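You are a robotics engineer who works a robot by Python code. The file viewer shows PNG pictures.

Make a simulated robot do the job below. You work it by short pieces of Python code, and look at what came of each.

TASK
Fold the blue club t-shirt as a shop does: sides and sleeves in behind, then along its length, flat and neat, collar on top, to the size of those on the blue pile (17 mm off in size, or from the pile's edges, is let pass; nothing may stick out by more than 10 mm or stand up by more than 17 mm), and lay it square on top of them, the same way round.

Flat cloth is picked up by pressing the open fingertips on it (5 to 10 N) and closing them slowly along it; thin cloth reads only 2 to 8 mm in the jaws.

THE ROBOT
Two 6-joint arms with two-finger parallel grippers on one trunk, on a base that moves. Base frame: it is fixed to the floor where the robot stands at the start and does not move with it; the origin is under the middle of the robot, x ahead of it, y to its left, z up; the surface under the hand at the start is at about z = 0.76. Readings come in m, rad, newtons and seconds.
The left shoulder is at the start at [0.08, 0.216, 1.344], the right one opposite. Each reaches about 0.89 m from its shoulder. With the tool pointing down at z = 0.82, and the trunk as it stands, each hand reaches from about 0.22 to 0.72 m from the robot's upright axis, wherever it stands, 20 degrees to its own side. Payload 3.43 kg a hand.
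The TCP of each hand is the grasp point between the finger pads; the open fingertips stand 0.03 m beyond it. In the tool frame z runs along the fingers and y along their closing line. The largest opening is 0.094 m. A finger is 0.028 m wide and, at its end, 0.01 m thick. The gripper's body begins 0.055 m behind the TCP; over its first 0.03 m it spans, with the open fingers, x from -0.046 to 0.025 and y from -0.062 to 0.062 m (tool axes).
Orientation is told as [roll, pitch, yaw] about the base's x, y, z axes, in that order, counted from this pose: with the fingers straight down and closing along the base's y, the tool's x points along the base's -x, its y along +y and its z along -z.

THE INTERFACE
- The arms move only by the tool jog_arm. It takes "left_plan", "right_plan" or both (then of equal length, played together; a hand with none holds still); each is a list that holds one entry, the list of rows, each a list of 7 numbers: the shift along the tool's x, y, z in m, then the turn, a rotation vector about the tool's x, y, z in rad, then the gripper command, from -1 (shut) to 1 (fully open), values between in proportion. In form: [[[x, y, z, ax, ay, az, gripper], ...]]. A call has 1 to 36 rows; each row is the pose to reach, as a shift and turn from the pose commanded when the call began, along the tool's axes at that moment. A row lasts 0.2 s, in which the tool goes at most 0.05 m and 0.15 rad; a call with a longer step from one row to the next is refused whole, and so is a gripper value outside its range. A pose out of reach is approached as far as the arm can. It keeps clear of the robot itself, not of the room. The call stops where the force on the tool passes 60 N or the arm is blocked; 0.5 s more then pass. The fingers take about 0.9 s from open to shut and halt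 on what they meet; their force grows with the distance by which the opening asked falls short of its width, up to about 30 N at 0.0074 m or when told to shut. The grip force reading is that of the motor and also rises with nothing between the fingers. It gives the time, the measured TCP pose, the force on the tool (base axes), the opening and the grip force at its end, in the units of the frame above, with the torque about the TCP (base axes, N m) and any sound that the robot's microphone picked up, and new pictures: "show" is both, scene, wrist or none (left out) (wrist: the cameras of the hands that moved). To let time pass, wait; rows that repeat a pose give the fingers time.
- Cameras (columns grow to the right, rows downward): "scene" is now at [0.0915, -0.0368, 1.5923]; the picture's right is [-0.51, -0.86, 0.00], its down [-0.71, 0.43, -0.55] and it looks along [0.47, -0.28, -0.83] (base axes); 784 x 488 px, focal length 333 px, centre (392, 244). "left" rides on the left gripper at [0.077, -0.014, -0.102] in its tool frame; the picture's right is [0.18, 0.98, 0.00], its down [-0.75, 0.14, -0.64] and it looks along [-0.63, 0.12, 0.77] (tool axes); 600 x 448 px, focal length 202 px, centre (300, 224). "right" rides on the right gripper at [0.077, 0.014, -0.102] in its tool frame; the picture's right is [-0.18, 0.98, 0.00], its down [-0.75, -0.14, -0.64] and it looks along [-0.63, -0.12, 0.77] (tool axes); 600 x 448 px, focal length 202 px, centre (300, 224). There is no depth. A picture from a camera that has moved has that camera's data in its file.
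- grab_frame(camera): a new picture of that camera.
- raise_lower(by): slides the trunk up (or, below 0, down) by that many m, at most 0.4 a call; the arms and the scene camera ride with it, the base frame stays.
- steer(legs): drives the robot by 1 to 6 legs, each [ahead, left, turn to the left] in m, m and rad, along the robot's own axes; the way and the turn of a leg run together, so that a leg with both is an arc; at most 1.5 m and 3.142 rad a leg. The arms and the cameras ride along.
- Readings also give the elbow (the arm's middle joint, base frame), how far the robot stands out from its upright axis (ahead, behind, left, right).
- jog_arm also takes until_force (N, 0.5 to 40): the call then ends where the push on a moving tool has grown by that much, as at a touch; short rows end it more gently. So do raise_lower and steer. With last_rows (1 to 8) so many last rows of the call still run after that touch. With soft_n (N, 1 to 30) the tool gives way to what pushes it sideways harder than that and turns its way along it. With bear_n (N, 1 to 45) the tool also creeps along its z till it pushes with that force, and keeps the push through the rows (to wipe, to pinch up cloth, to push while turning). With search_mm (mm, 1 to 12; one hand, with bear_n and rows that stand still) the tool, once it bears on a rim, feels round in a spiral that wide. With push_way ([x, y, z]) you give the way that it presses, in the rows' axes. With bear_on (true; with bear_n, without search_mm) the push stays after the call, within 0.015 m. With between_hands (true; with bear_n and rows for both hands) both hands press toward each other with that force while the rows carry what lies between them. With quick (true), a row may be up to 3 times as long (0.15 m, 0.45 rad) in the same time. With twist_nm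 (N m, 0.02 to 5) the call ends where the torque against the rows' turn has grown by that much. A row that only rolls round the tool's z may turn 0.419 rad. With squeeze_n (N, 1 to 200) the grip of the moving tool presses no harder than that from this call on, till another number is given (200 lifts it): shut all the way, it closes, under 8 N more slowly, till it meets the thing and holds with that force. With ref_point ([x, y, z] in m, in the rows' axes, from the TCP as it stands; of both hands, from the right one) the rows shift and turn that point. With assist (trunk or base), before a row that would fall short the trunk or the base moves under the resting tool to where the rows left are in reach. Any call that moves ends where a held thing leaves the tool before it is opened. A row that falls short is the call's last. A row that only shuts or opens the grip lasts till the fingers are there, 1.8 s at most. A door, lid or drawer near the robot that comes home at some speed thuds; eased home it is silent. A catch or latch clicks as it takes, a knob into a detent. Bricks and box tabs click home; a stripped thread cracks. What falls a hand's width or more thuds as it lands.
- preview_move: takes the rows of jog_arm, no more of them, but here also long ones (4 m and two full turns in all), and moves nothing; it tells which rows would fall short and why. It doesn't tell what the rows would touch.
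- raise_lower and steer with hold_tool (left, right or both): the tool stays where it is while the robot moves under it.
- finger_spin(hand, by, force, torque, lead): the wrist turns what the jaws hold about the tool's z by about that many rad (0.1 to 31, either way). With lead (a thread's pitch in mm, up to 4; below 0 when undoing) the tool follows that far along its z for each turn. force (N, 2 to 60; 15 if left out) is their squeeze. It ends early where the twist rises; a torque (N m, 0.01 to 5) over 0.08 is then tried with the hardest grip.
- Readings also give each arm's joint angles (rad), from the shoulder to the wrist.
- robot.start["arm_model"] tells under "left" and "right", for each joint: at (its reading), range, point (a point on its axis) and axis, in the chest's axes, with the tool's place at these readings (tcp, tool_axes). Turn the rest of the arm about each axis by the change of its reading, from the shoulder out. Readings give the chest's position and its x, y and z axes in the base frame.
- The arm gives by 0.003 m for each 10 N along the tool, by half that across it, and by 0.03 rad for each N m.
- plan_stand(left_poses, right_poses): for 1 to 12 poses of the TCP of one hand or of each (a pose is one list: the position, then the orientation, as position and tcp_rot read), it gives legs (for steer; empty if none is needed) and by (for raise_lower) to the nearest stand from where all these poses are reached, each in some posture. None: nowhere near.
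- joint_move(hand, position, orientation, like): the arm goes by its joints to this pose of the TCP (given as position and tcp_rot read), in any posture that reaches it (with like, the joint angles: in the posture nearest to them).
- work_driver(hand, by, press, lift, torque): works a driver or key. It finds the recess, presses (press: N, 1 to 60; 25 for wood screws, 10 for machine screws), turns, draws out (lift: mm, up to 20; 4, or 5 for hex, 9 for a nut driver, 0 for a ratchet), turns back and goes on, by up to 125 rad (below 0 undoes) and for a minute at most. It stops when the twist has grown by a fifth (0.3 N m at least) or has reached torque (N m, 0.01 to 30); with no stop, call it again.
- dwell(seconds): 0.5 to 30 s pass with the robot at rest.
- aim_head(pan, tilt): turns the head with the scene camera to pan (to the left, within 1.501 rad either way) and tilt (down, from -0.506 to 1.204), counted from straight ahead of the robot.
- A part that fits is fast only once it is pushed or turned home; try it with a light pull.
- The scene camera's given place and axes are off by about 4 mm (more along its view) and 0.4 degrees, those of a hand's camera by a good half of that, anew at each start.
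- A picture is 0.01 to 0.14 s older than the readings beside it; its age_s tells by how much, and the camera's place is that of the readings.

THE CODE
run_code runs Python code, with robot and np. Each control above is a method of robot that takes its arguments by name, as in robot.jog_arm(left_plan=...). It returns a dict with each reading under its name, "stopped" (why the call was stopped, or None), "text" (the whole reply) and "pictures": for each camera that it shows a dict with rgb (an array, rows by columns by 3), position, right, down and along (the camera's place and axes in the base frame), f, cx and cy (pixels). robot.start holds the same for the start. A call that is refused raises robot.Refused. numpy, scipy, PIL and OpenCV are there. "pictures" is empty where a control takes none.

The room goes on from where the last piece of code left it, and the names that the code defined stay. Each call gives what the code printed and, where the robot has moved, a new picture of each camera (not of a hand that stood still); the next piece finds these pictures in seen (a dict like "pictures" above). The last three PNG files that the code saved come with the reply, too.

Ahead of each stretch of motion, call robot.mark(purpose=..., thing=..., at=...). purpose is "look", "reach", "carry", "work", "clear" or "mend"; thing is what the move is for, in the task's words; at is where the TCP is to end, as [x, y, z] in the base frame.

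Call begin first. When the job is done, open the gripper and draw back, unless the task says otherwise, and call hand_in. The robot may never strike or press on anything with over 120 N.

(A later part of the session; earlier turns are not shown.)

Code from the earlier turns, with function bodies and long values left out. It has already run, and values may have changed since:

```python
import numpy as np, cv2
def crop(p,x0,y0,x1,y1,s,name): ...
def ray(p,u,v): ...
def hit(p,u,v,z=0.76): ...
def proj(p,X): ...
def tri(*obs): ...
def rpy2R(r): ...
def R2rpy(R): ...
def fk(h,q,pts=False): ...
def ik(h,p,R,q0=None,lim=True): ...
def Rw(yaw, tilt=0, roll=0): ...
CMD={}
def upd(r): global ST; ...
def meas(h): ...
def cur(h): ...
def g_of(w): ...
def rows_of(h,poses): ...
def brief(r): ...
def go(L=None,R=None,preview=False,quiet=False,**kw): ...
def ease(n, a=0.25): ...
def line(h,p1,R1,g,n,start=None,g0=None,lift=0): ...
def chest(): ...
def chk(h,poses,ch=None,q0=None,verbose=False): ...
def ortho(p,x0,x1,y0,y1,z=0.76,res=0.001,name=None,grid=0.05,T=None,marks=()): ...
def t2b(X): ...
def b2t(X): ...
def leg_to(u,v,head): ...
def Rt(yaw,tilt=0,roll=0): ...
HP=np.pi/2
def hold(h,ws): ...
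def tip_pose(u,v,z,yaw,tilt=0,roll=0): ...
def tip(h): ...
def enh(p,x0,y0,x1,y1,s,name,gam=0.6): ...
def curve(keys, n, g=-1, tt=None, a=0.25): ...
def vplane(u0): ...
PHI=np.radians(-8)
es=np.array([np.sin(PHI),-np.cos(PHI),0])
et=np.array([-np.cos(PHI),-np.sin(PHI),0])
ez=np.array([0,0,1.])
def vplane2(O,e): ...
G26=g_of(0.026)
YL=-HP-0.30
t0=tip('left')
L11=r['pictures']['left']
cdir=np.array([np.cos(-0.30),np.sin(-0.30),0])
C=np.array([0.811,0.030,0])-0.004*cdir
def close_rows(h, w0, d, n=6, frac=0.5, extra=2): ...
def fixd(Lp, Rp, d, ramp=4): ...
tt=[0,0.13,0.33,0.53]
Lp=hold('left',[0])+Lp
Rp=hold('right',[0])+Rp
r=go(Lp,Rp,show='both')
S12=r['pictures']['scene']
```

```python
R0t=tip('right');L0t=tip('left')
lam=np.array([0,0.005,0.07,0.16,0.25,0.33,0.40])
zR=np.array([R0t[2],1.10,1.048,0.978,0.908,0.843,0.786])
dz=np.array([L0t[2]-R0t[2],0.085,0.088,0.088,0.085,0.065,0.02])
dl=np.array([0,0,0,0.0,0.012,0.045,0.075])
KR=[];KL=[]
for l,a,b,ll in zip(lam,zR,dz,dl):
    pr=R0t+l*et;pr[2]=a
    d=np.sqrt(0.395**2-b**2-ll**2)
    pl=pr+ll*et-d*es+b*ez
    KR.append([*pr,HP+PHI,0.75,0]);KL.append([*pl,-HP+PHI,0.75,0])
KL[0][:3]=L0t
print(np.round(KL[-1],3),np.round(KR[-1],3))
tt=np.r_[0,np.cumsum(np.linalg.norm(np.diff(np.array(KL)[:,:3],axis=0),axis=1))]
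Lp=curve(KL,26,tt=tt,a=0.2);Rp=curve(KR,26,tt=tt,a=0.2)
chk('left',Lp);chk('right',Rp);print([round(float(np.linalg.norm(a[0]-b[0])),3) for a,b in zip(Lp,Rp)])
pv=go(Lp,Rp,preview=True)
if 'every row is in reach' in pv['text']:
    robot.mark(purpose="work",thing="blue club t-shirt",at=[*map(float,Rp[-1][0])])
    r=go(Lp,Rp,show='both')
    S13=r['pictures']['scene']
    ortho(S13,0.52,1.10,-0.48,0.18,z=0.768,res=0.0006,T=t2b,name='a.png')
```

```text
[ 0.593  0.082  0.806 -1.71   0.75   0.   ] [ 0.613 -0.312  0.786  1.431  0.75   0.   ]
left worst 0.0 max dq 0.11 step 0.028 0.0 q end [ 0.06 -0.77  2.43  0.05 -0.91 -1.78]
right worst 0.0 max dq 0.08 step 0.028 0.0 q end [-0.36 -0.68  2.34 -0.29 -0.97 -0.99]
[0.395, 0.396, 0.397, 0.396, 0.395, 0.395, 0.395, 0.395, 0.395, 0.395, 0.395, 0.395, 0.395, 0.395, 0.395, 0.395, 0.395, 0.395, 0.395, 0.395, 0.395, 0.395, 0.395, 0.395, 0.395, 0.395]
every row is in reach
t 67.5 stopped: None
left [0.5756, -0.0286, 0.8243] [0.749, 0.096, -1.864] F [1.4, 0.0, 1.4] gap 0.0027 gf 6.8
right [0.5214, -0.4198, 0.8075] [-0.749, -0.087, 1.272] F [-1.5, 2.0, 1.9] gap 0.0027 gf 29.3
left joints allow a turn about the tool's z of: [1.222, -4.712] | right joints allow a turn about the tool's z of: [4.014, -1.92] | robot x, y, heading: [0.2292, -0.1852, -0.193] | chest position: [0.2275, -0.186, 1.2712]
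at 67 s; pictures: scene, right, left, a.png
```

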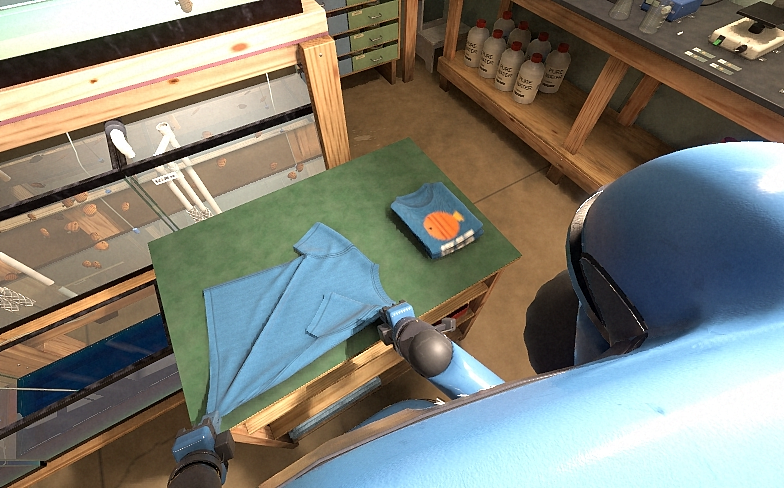

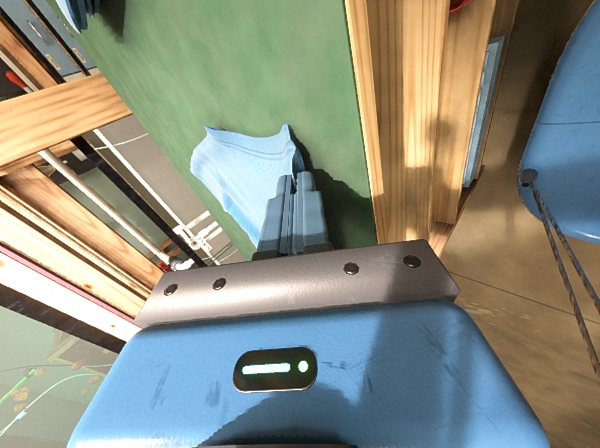

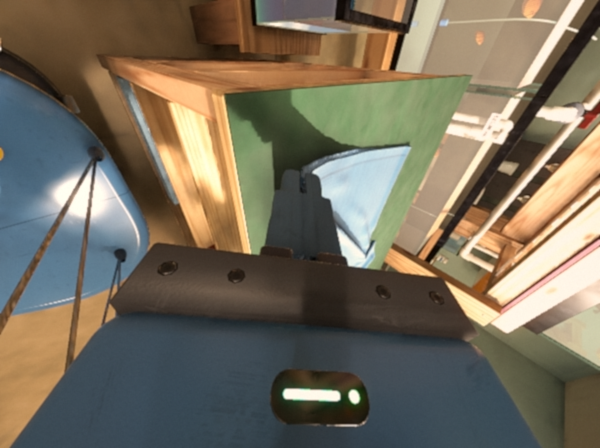

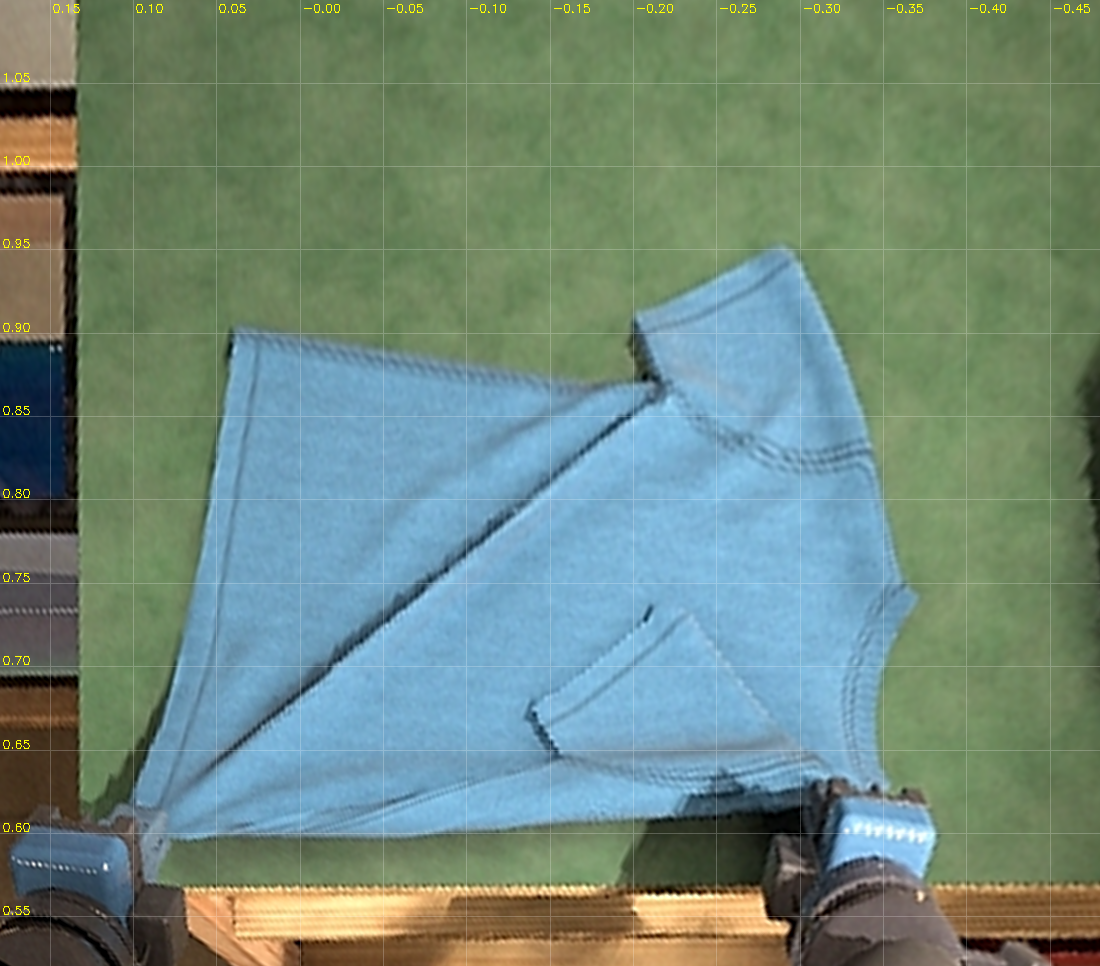

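```python
YA=-HP+PHI
Lp=curve([[*tip('left'),YA,0.75,0],[0.617,0.078,0.822,YA,0.6,0],[0.652,0.070,0.826,YA,0.42,0],[0.690,0.061,0.806,YA,0.25,0],[0.709,0.056,0.780,YA,0.12,0]],11)
t0=tip('right')
Rp=curve([[*t0,HP+PHI,0.75,0],[t0[0]-0.001,t0[1]-0.012,0.784,HP+PHI,0.75,0]],11)
chk('left',Lp);chk('right',Rp);print([round(float(np.linalg.norm(a[0]+0.03*a[1][:,2]-b[0]-0.03*b[1][:,2])),3) for a,b in zip(Lp,Rp)])
robot.mark(purpose="work",thing="blue club t-shirt",at=[*map(float,Lp[-1][0])])
r=go(Lp,Rp,show='both')
S14=r['pictures']['scene']
ortho(S14,0.52,1.02,-0.44,0.16,z=0.768,res=0.0005,T=t2b,name='a.png')
enh(r['pictures']['left'],150,70,500,290,3,'b.png',0.8)
```

```text
left worst 0.0 max dq 0.19 step 0.019 0.078 q end [-0.06  0.01  2.01 -0.01 -1.9  -1.65]
right worst 0.0 max dq 0.03 step 0.001 0.0 q end [-0.26 -0.69  2.34 -0.22 -0.93 -1.1 ]
[0.396, 0.395, 0.395, 0.394, 0.393, 0.392, 0.391, 0.391, 0.392, 0.392, 0.393]
t 70.1 stopped: None
left [0.7012, -0.0799, 0.8068] [0.119, 0.019, -1.902] F [-0.5, 0.7, 1.4] gap 0.0027 gf 7.0
right [0.5177, -0.4308, 0.8054] [-0.749, -0.087, 1.272] F [-0.3, 4.9, -0.3] gap 0.0027 gf 29.8
left joints allow a turn about the tool's z of: [1.222, -4.538] | right joints allow a turn about the tool's z of: [4.014, -1.92] | robot x, y, heading: [0.2292, -0.1852, -0.193] | chest position: [0.2275, -0.1859, 1.2712]
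at 70 s; pictures: scene, right, left, a.png, b.png
```

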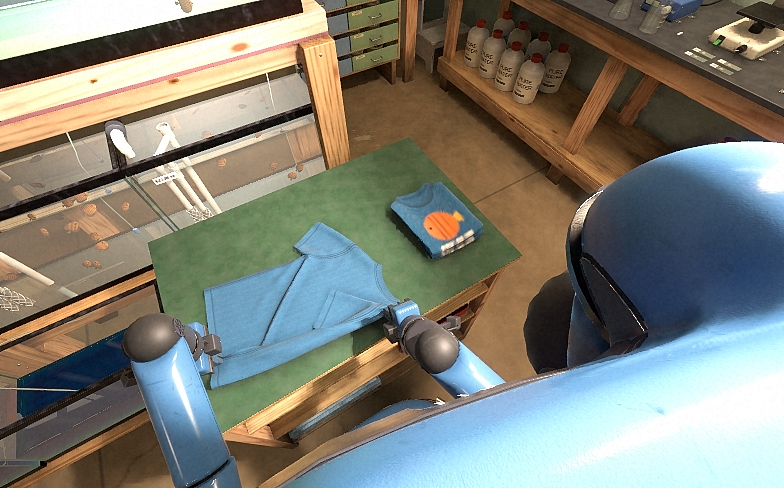

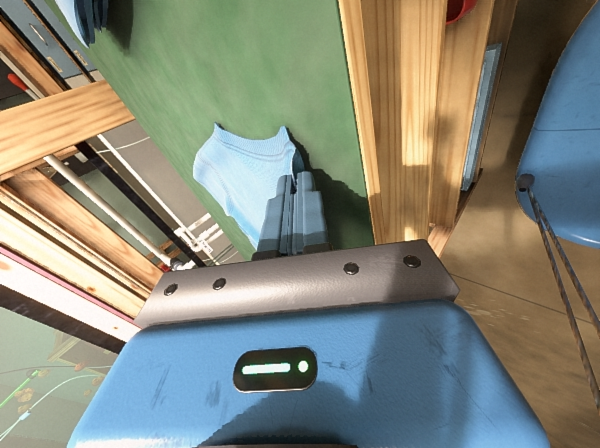

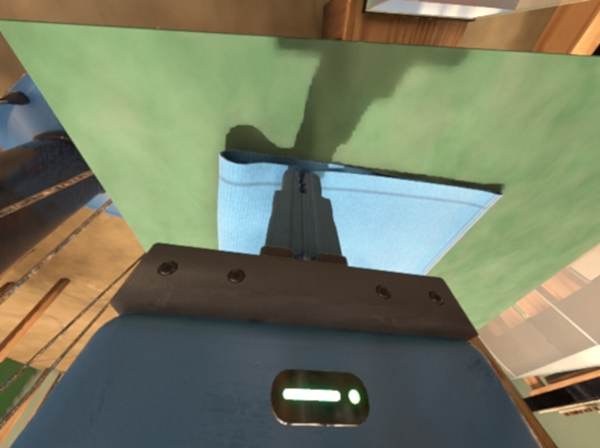

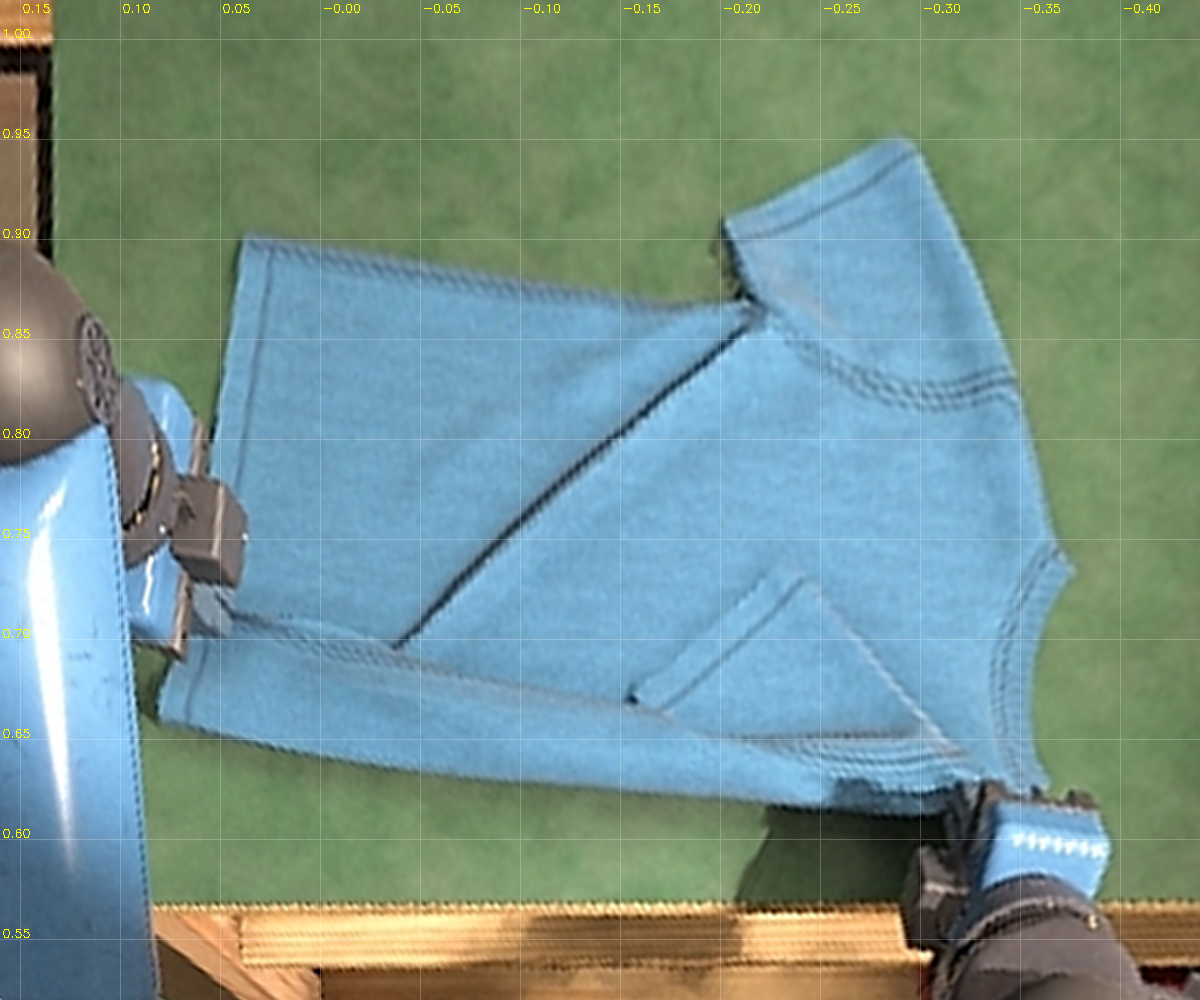

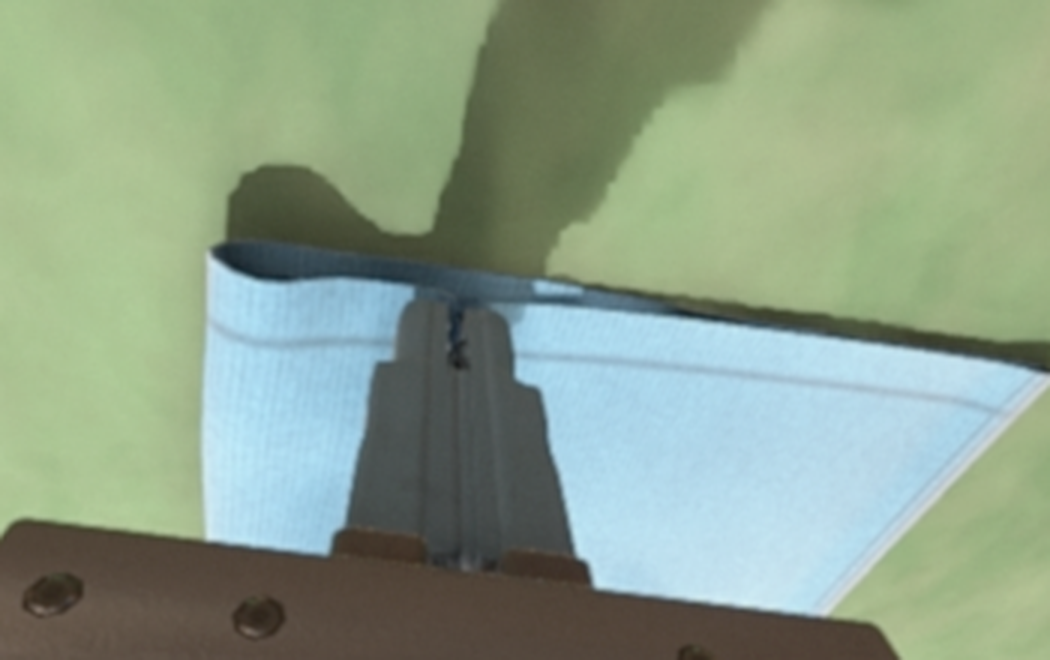

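```python
tl=tip('left');tr=tip('right');print(tl,tr)
YB=HP+PHI
G20=g_of(0.02);G24=g_of(0.024)
a=tl.copy();a[2]=0.779
Lp=[(*tip_pose(*(a-0.001*et),YA,0.12),G20),(*tip_pose(*(a-0.006*et),YA,0.12),G20),(*tip_pose(*(a-0.012*et),YA,0.12),G20)]
Lp+=curve([[*(a-0.012*et),YA,0.12,0],[*(a-0.03*et+0.012*ez),YA,0.16,0],[*(a-0.07*et+0.04*ez),YA,0.2,0],[0.83,0.045,0.835,YA,0.15,0]],10,g=[G20,G20,G24,g_of(0.03)])
b=tr.copy();b[2]=0.786
Rp=[(*tip_pose(*(b+0.001*et),YB,0.75),G24),(*tip_pose(*(b+0.002*et+0.001*ez),YB,0.75),G24),(*tip_pose(*(b+0.006*et+0.002*ez),YB,0.75),G24)]
Rp+=curve([[*(b+0.006*et+0.002*ez),YB,0.75,0],[*(b+0.028*et+0.018*ez),YB,0.75,0],[*(b+0.02*et+0.05*ez),YB,0.62,0],[0.67,-0.30,0.85,YB,0.42,0]],10,g=[G24,G24,G24,g_of(0.03)])
chk('left',Lp);chk('right',Rp)
robot.mark(purpose="clear",thing="blue club t-shirt",at=[*map(float,Rp[-1][0])])
r=go(Lp,Rp,show='both')
S15=r['pictures']['scene'];L15=r['pictures']['left'];R15=r['pictures']['right']
ortho(S15,0.52,1.02,-0.44,0.16,z=0.768,res=0.0005,T=t2b,name='a.png')
enh(L15,60,60,460,290,3,'b.png',0.8);enh(R15,120,40,480,290,3,'c.png',0.9)
```

```text
[0.70711172 0.05614637 0.77701754] [ 0.61123176 -0.32376317  0.78351199]
left worst 0.0 max dq 0.06 step 0.016 0.021 q end [-0.07  0.36  1.72 -0.01 -1.93 -1.65]
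right worst 0.0 max dq 0.19 step 0.022 0.077 q end [-0.23 -0.2   2.4  -0.09 -1.78 -1.24]
t 73.1 stopped: None
left [0.8172, -0.1131, 0.8618] [0.152, 0.021, -1.902] F [0.3, 1.4, -0.1] gap 0.0285 gf 0.0
right [0.5882, -0.4202, 0.8769] [-0.417, -0.049, 1.252] F [-0.7, 1.9, 1.1] gap 0.0285 gf 0.0
left joints allow a turn about the tool's z of: [1.222, -4.538] | right joints allow a turn about the tool's z of: [4.189, -1.745] | robot x, y, heading: [0.2292, -0.1852, -0.193] | chest position: [0.2276, -0.186, 1.2712]
at 73 s; pictures: scene, right, left, a.png, b.png, c.png
```

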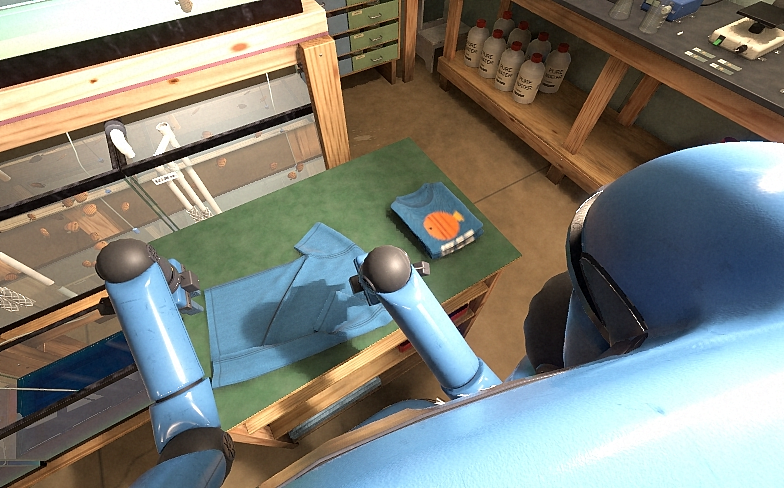

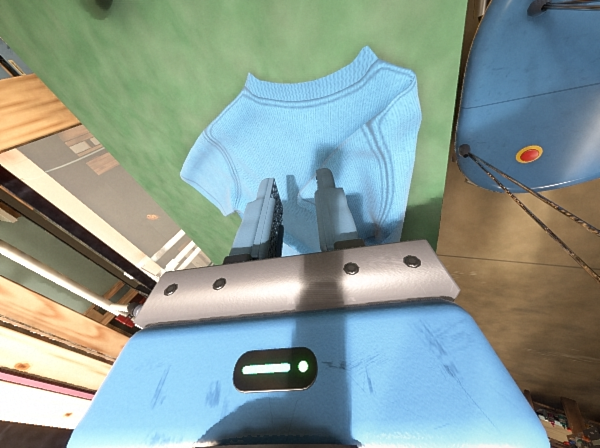

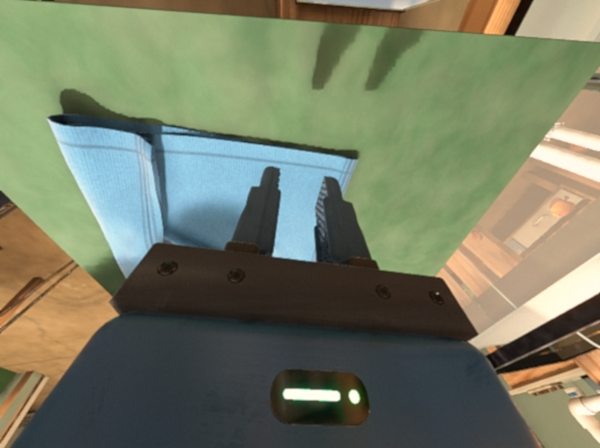

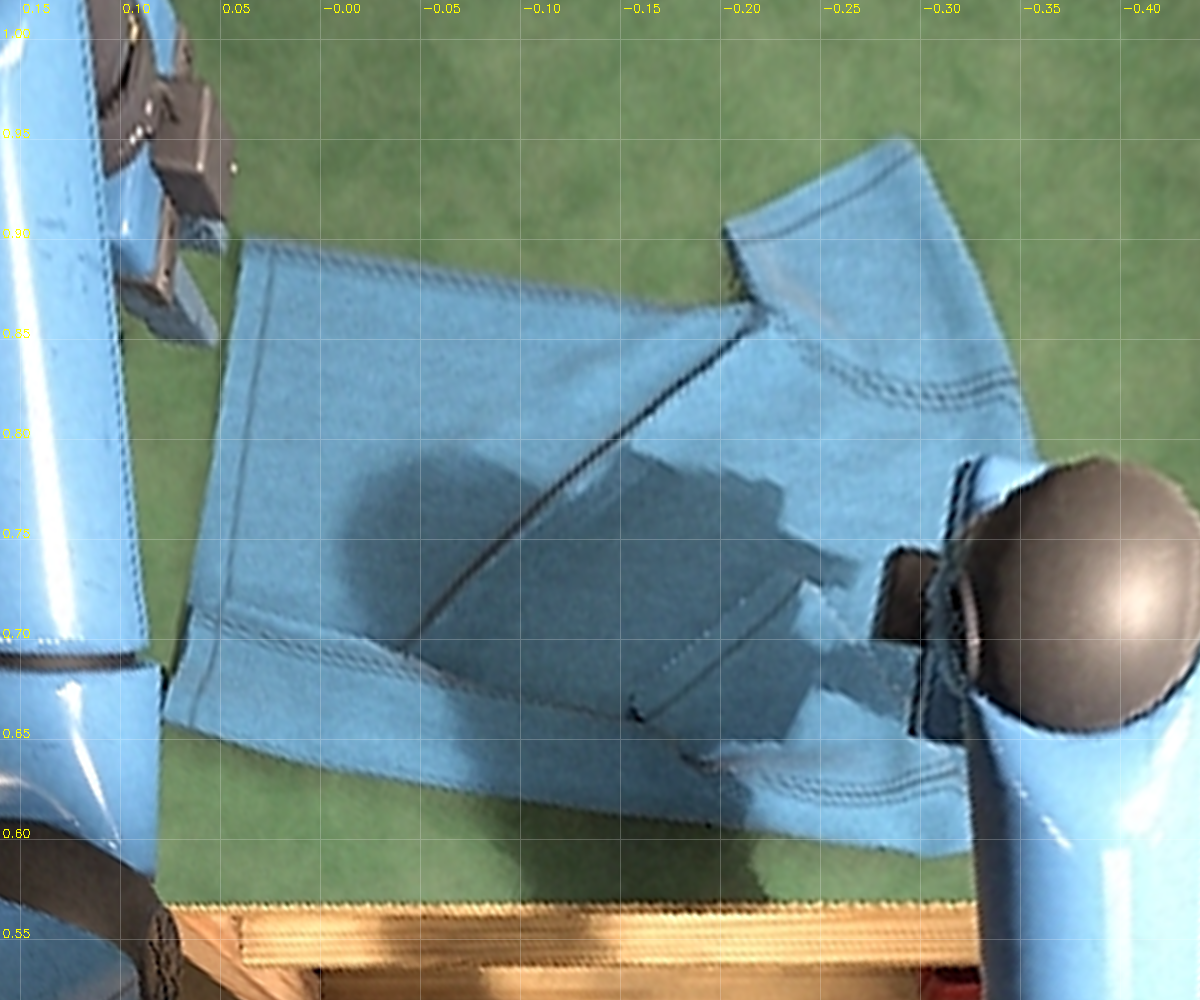

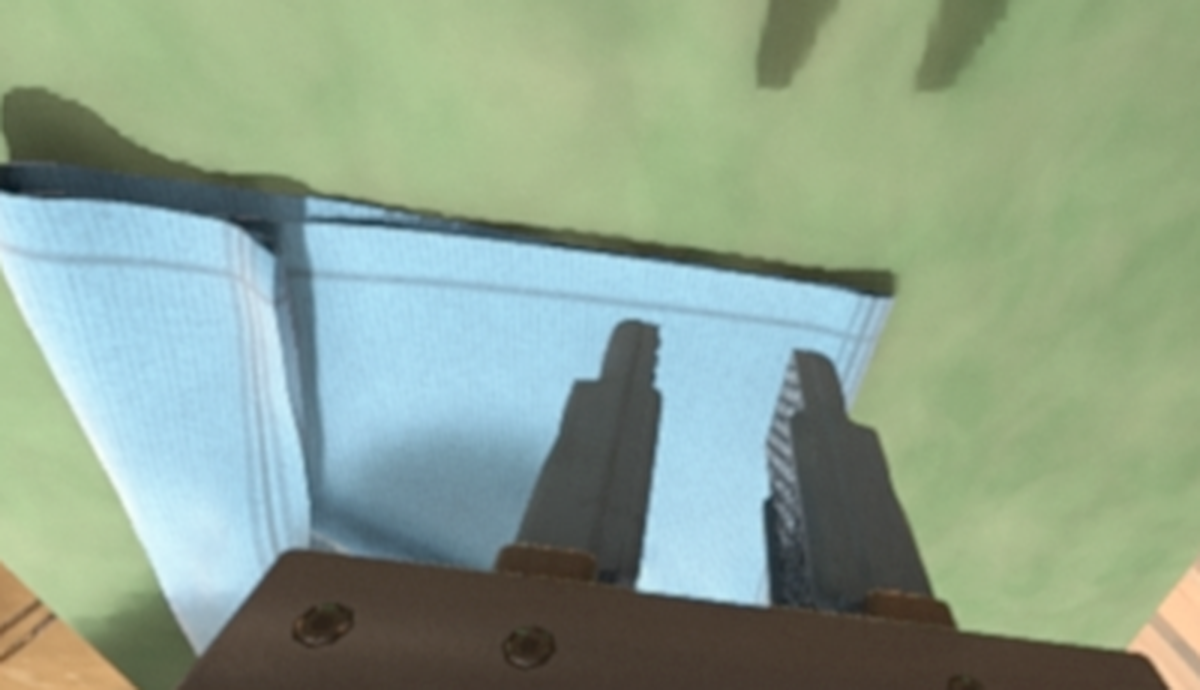

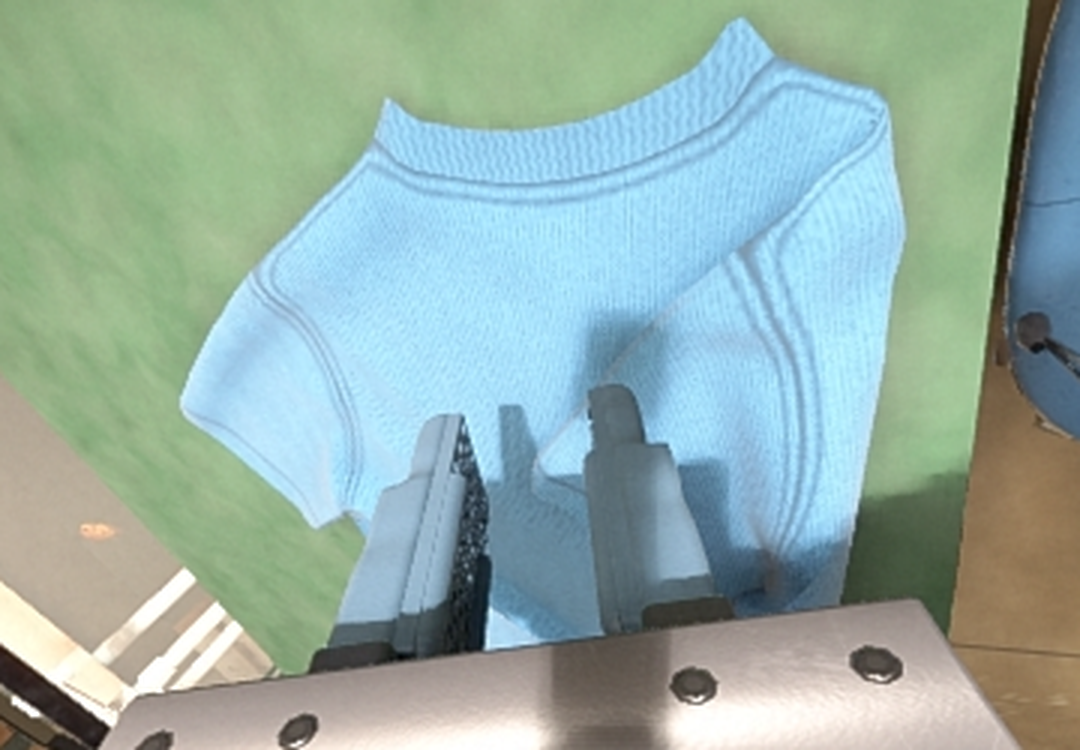

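```python
ortho(R15,0.55,1.0,-0.42,-0.08,z=0.768,res=0.0004,T=t2b,name='a.png',grid=0.02)
ortho(L15,0.58,0.96,-0.16,0.13,z=0.768,res=0.0004,T=t2b,name='b.png',grid=0.02)
enh(S15,200,210,400,400,6,'c.png',0.8)
```

```text
at 73 s; pictures: a.png, b.png, c.png
```

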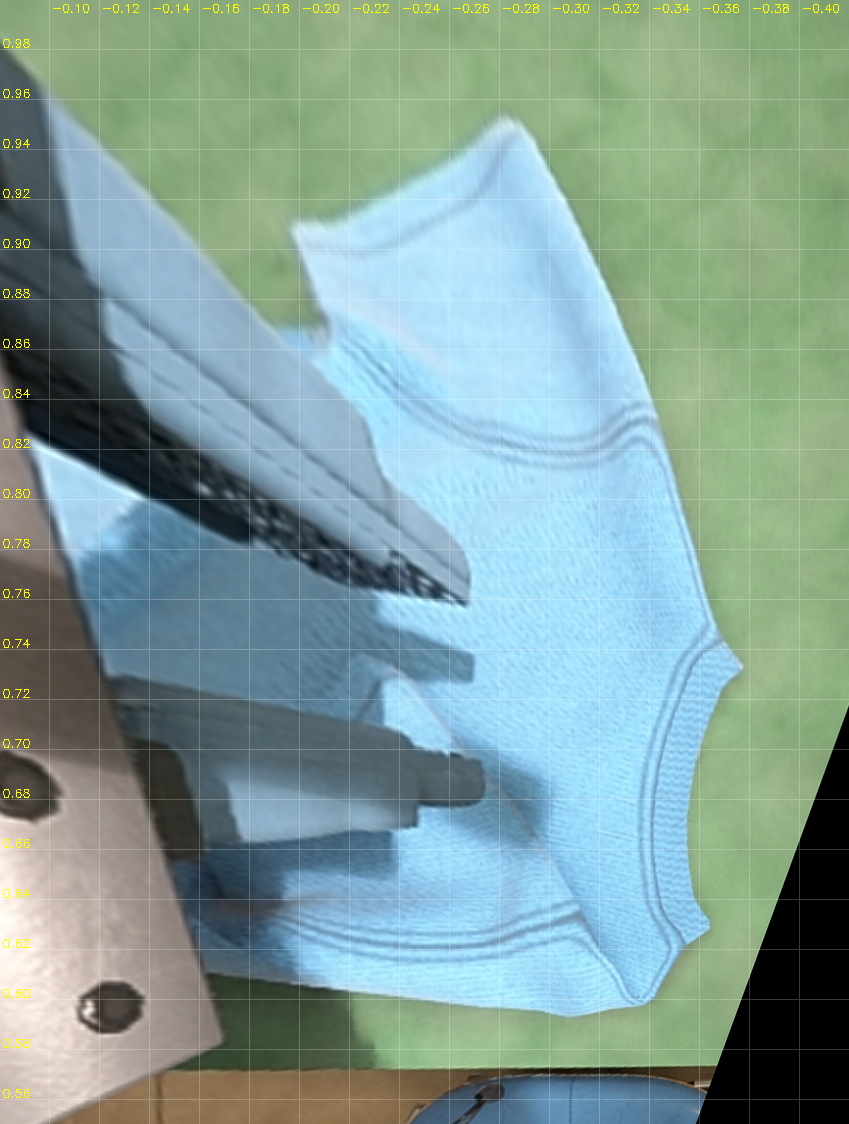

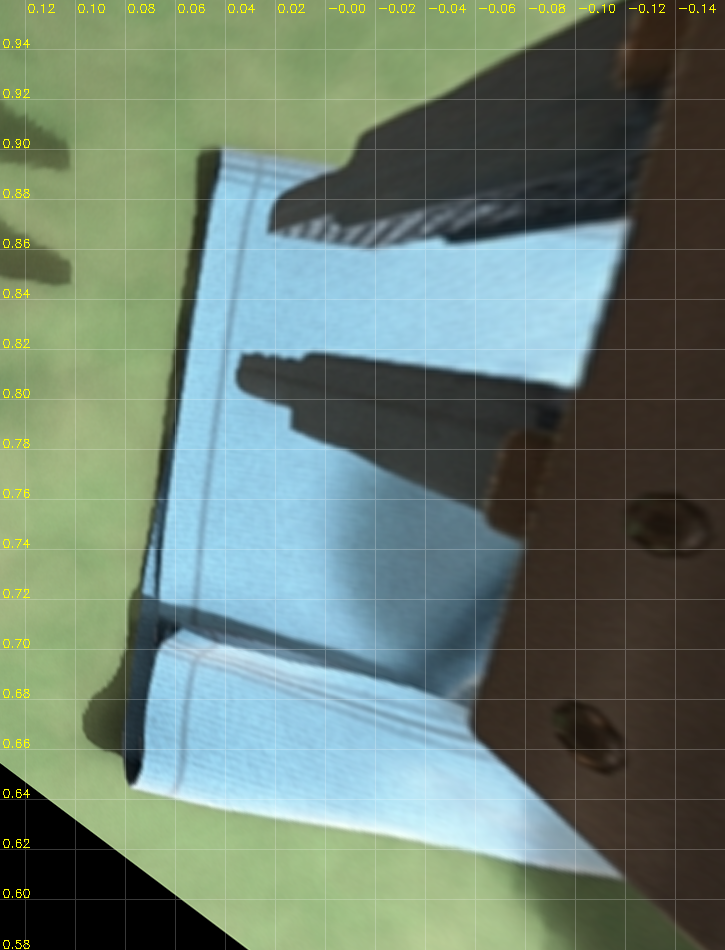

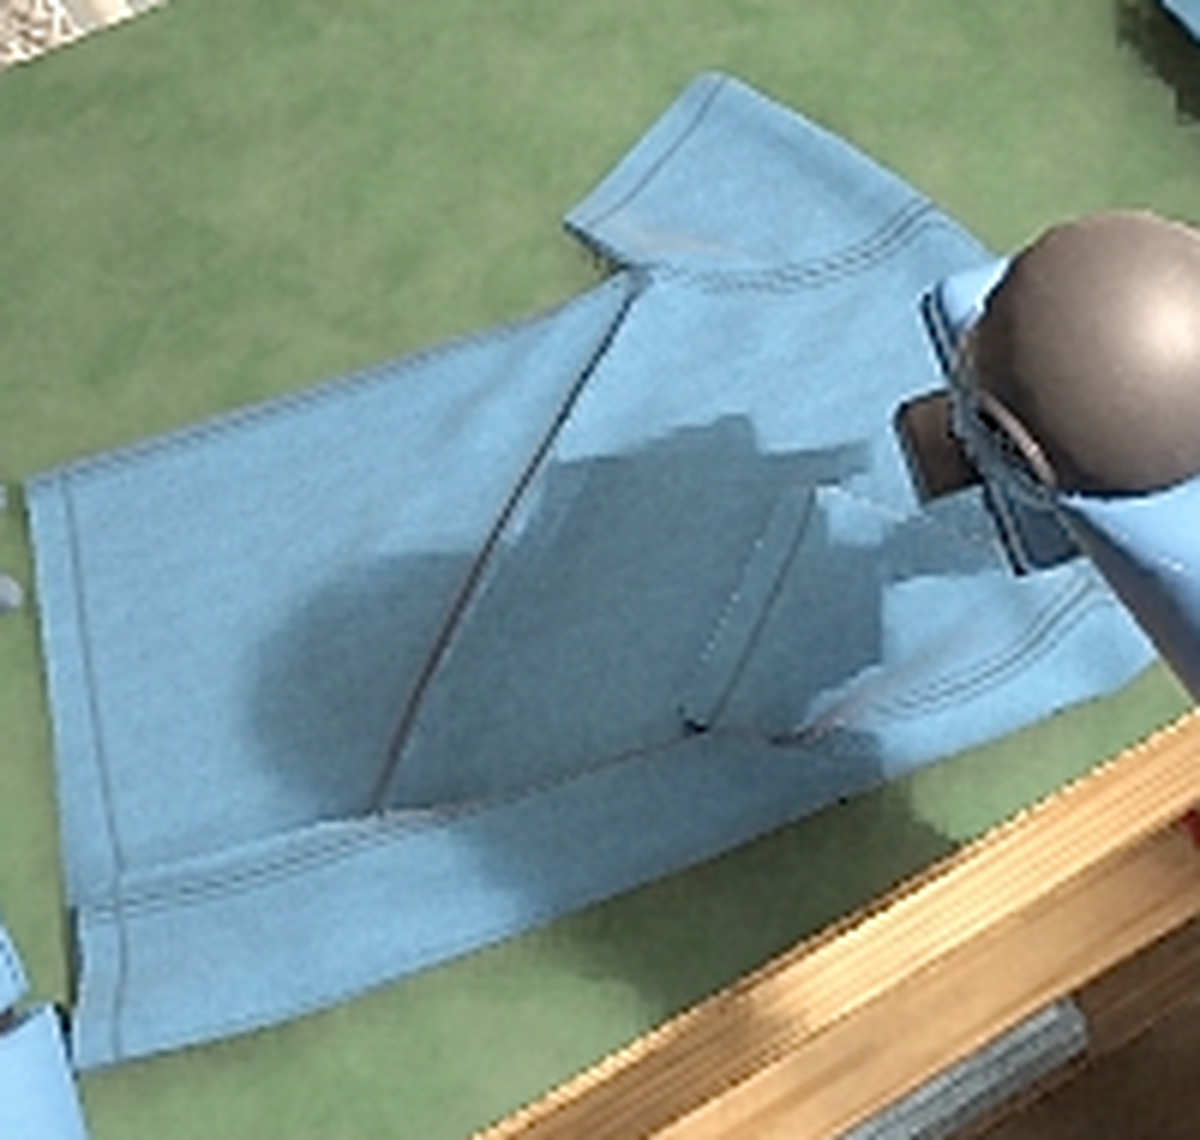

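```python
robot.mark(purpose="reach",thing="near sleeve of the blue club t-shirt",at=[*map(float,tip_pose(0.700,-0.226,0.766,0.61,0)[0])])
r=upd(robot.raise_lower(by=0.035));CMD.clear()
G22=g_of(0.022)
tl=tip('left');tr=tip('right');print(tl,tr)
Lp=curve([[*tl,YA,0.15,0],[0.72,0.053,0.83,YA,0.12,0],[0.664,0.055,0.80,YA,0.03,0],[0.657,0.055,0.772,YA,0,0]],13,g=[g_of(0.028),g_of(0.01),-1,-1])
Rp=curve([[*tr,YB,0.42,0],[0.695,-0.245,0.83,1.0,0.2,0],[0.700,-0.226,0.80,0.68,0.05,0],[0.700,-0.226,0.776,0.61,0,0]],13,g=G22,tt=[0,0.5,0.85,1])
chk('left',Lp);chk('right',Rp)
r=go(Lp,Rp,show='both')
enh(r['pictures']['right'],150,70,450,290,4,'a.png',1.3);enh(r['pictures']['left'],150,70,450,290,4,'b.png',0.8)
```

```text
[0.82903058 0.04567111 0.86595243] [ 0.67001352 -0.30012383  0.88462801]
left worst 0.0 max dq 0.06 step 0.02 0.03 q end [-0.07 -0.09  1.98 -0.   -1.89 -1.64]
right worst 0.0 max dq 0.11 step 0.016 0.103 q end [-0.34  0.09  1.79 -0.   -1.88 -0.27]
t 77.1 stopped: None
left [0.6547, -0.0721, 0.8032] [-0.002, -0.003, -1.904] F [1.0, 0.4, 0.8] gap 0.0 gf 22.8
right [0.6437, -0.3558, 0.8065] [0.002, 0.002, 0.417] F [1.7, 0.5, 0.5] gap 0.0217 gf 0.1
left joints allow a turn about the tool's z of: [1.222, -4.538] | right joints allow a turn about the tool's z of: [3.142, -2.618] | robot x, y, heading: [0.2292, -0.1852, -0.193] | chest position: [0.2277, -0.1859, 1.3059]
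at 77 s; pictures: scene, right, left, a.png, b.png
```

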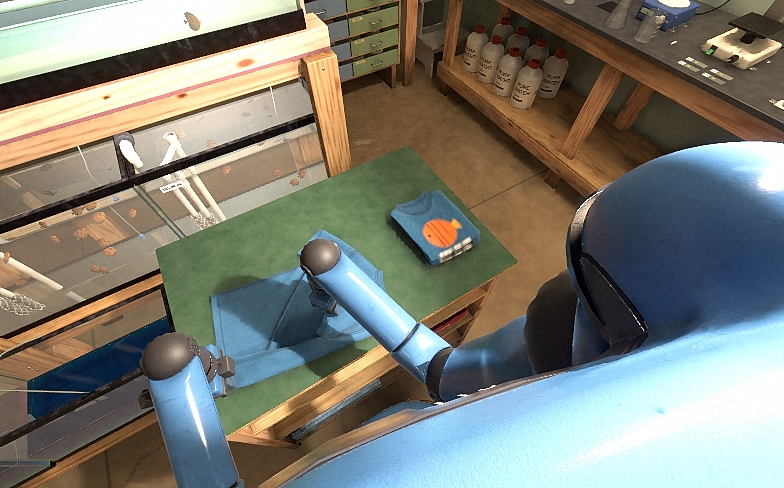

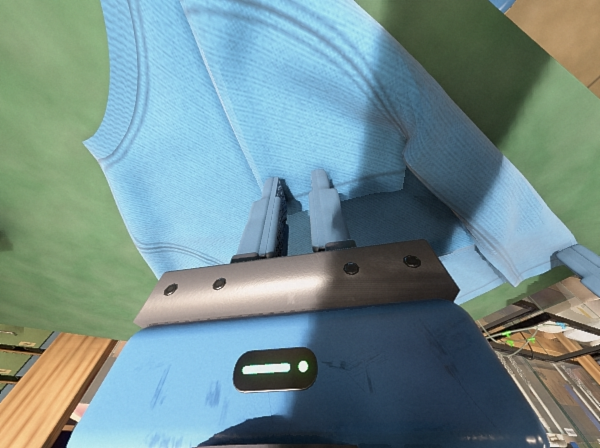

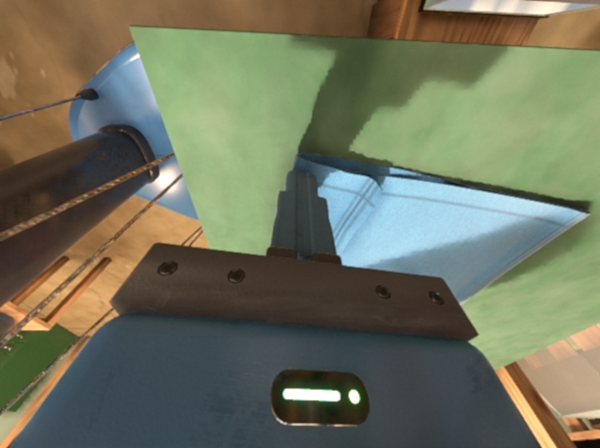

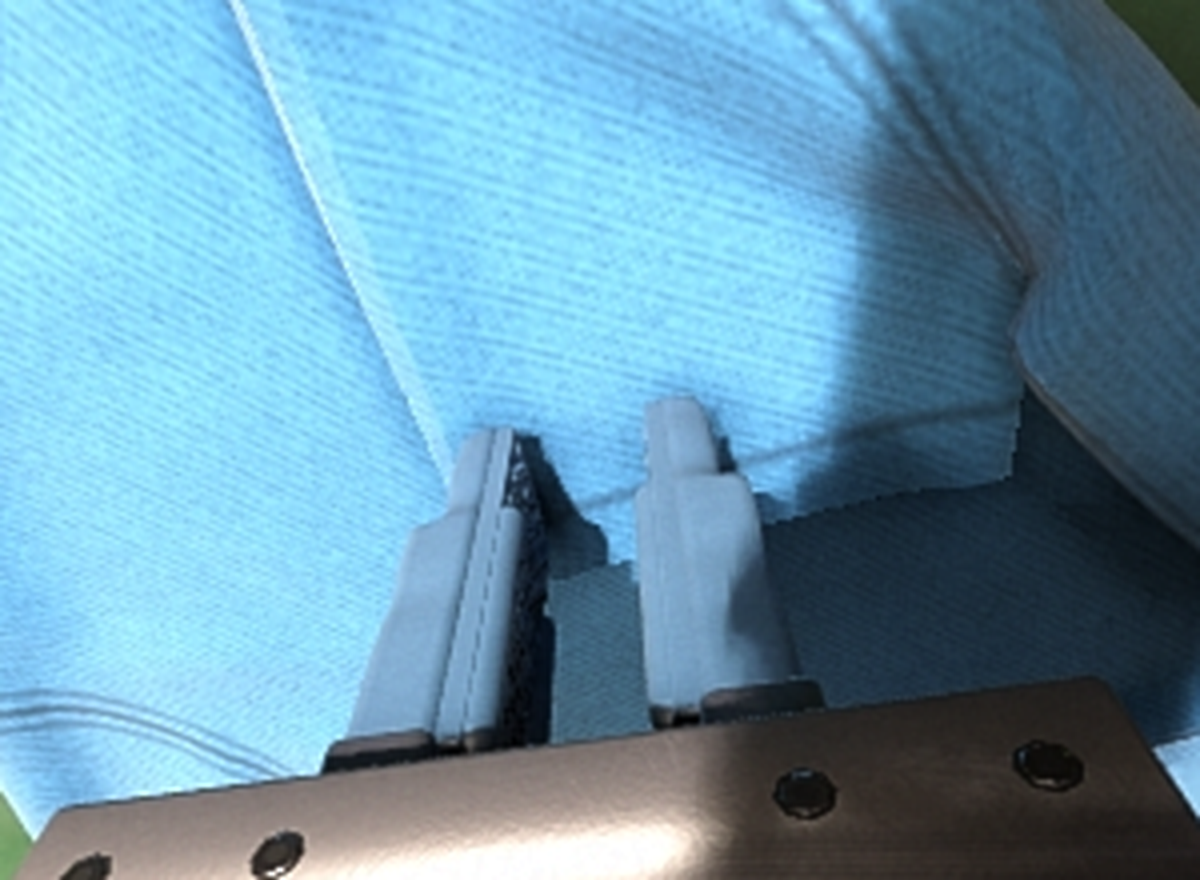

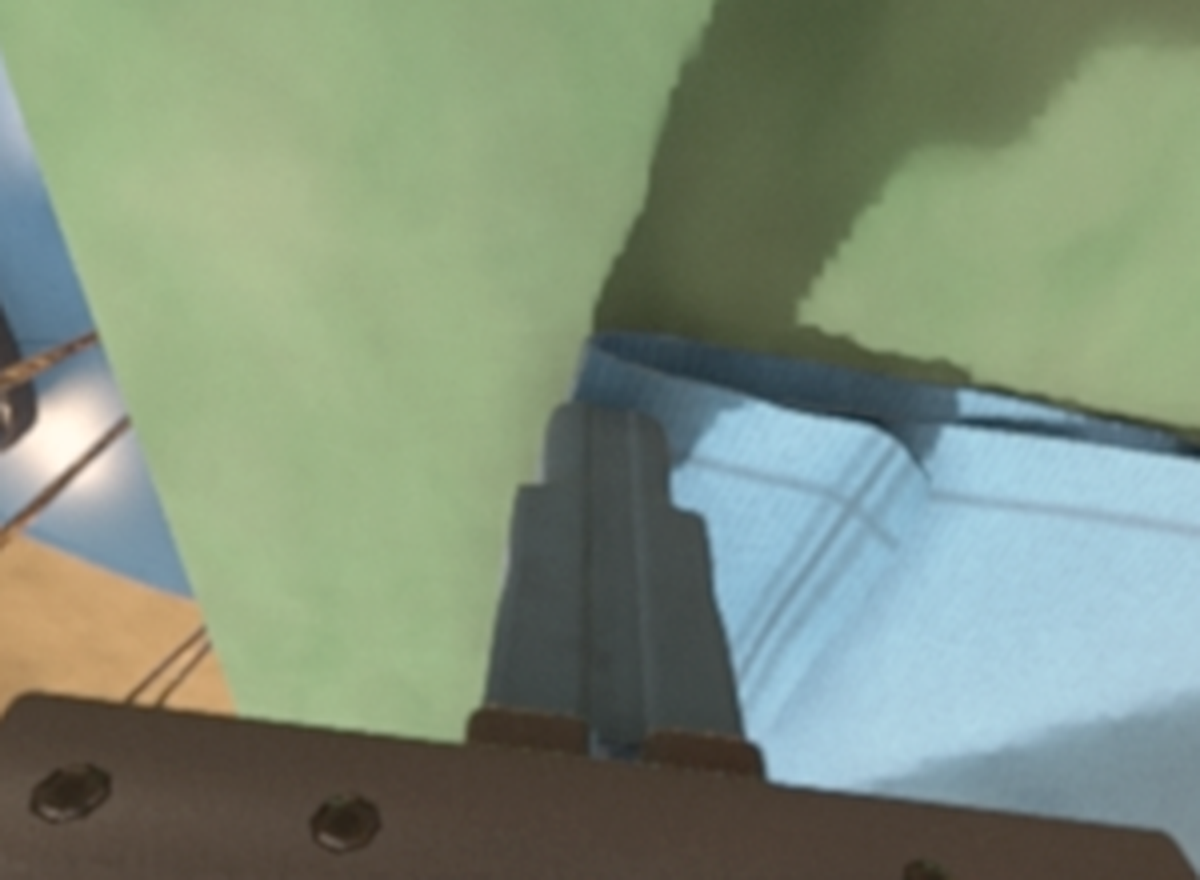

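```python
robot.mark(purpose="work",thing="near sleeve of the blue club t-shirt",at=[*map(float,tip_pose(0.697,-0.221,0.765,0.61,0)[0])])
Lp=line('left',*tip_pose(0.656,0.055,0.7665,YA,0),-1,2);Rp=line('right',*tip_pose(0.697,-0.221,0.768,0.61,0),G22,2)
go(Lp,Rp,quiet=True)
r=go(hold('left',[0]*4),hold('right',[0.022]*4),bear_n=6,quiet=True)
r=go(hold('left',[0]*5),hold('right',[0.015,0.008,0,0,0]),bear_n=6,show='wrist')
print(tip('left'),tip('right'))
enh(r['pictures']['right'],150,70,450,290,4,'a.png',1.3)
```

```text
t 80.5 stopped: None
left [0.6529, -0.0719, 0.7946] [0.002, -0.002, -1.904] F [0.1, 0.6, 5.8] gap 0.0 gf 22.7
right [0.6413, -0.3503, 0.794] [-0.002, -0.005, 0.408] F [1.0, 1.6, 5.4] gap 0.0015 gf 20.6
left joints allow a turn about the tool's z of: [1.222, -4.538] | right joints allow a turn about the tool's z of: [3.142, -2.618] | robot x, y, heading: [0.2292, -0.1852, -0.193] | chest position: [0.2263, -0.1859, 1.306]
[0.6546195  0.05459602 0.76460012] [ 0.69673974 -0.22075679  0.76400043]
at 81 s; pictures: scene, right, left, a.png
```

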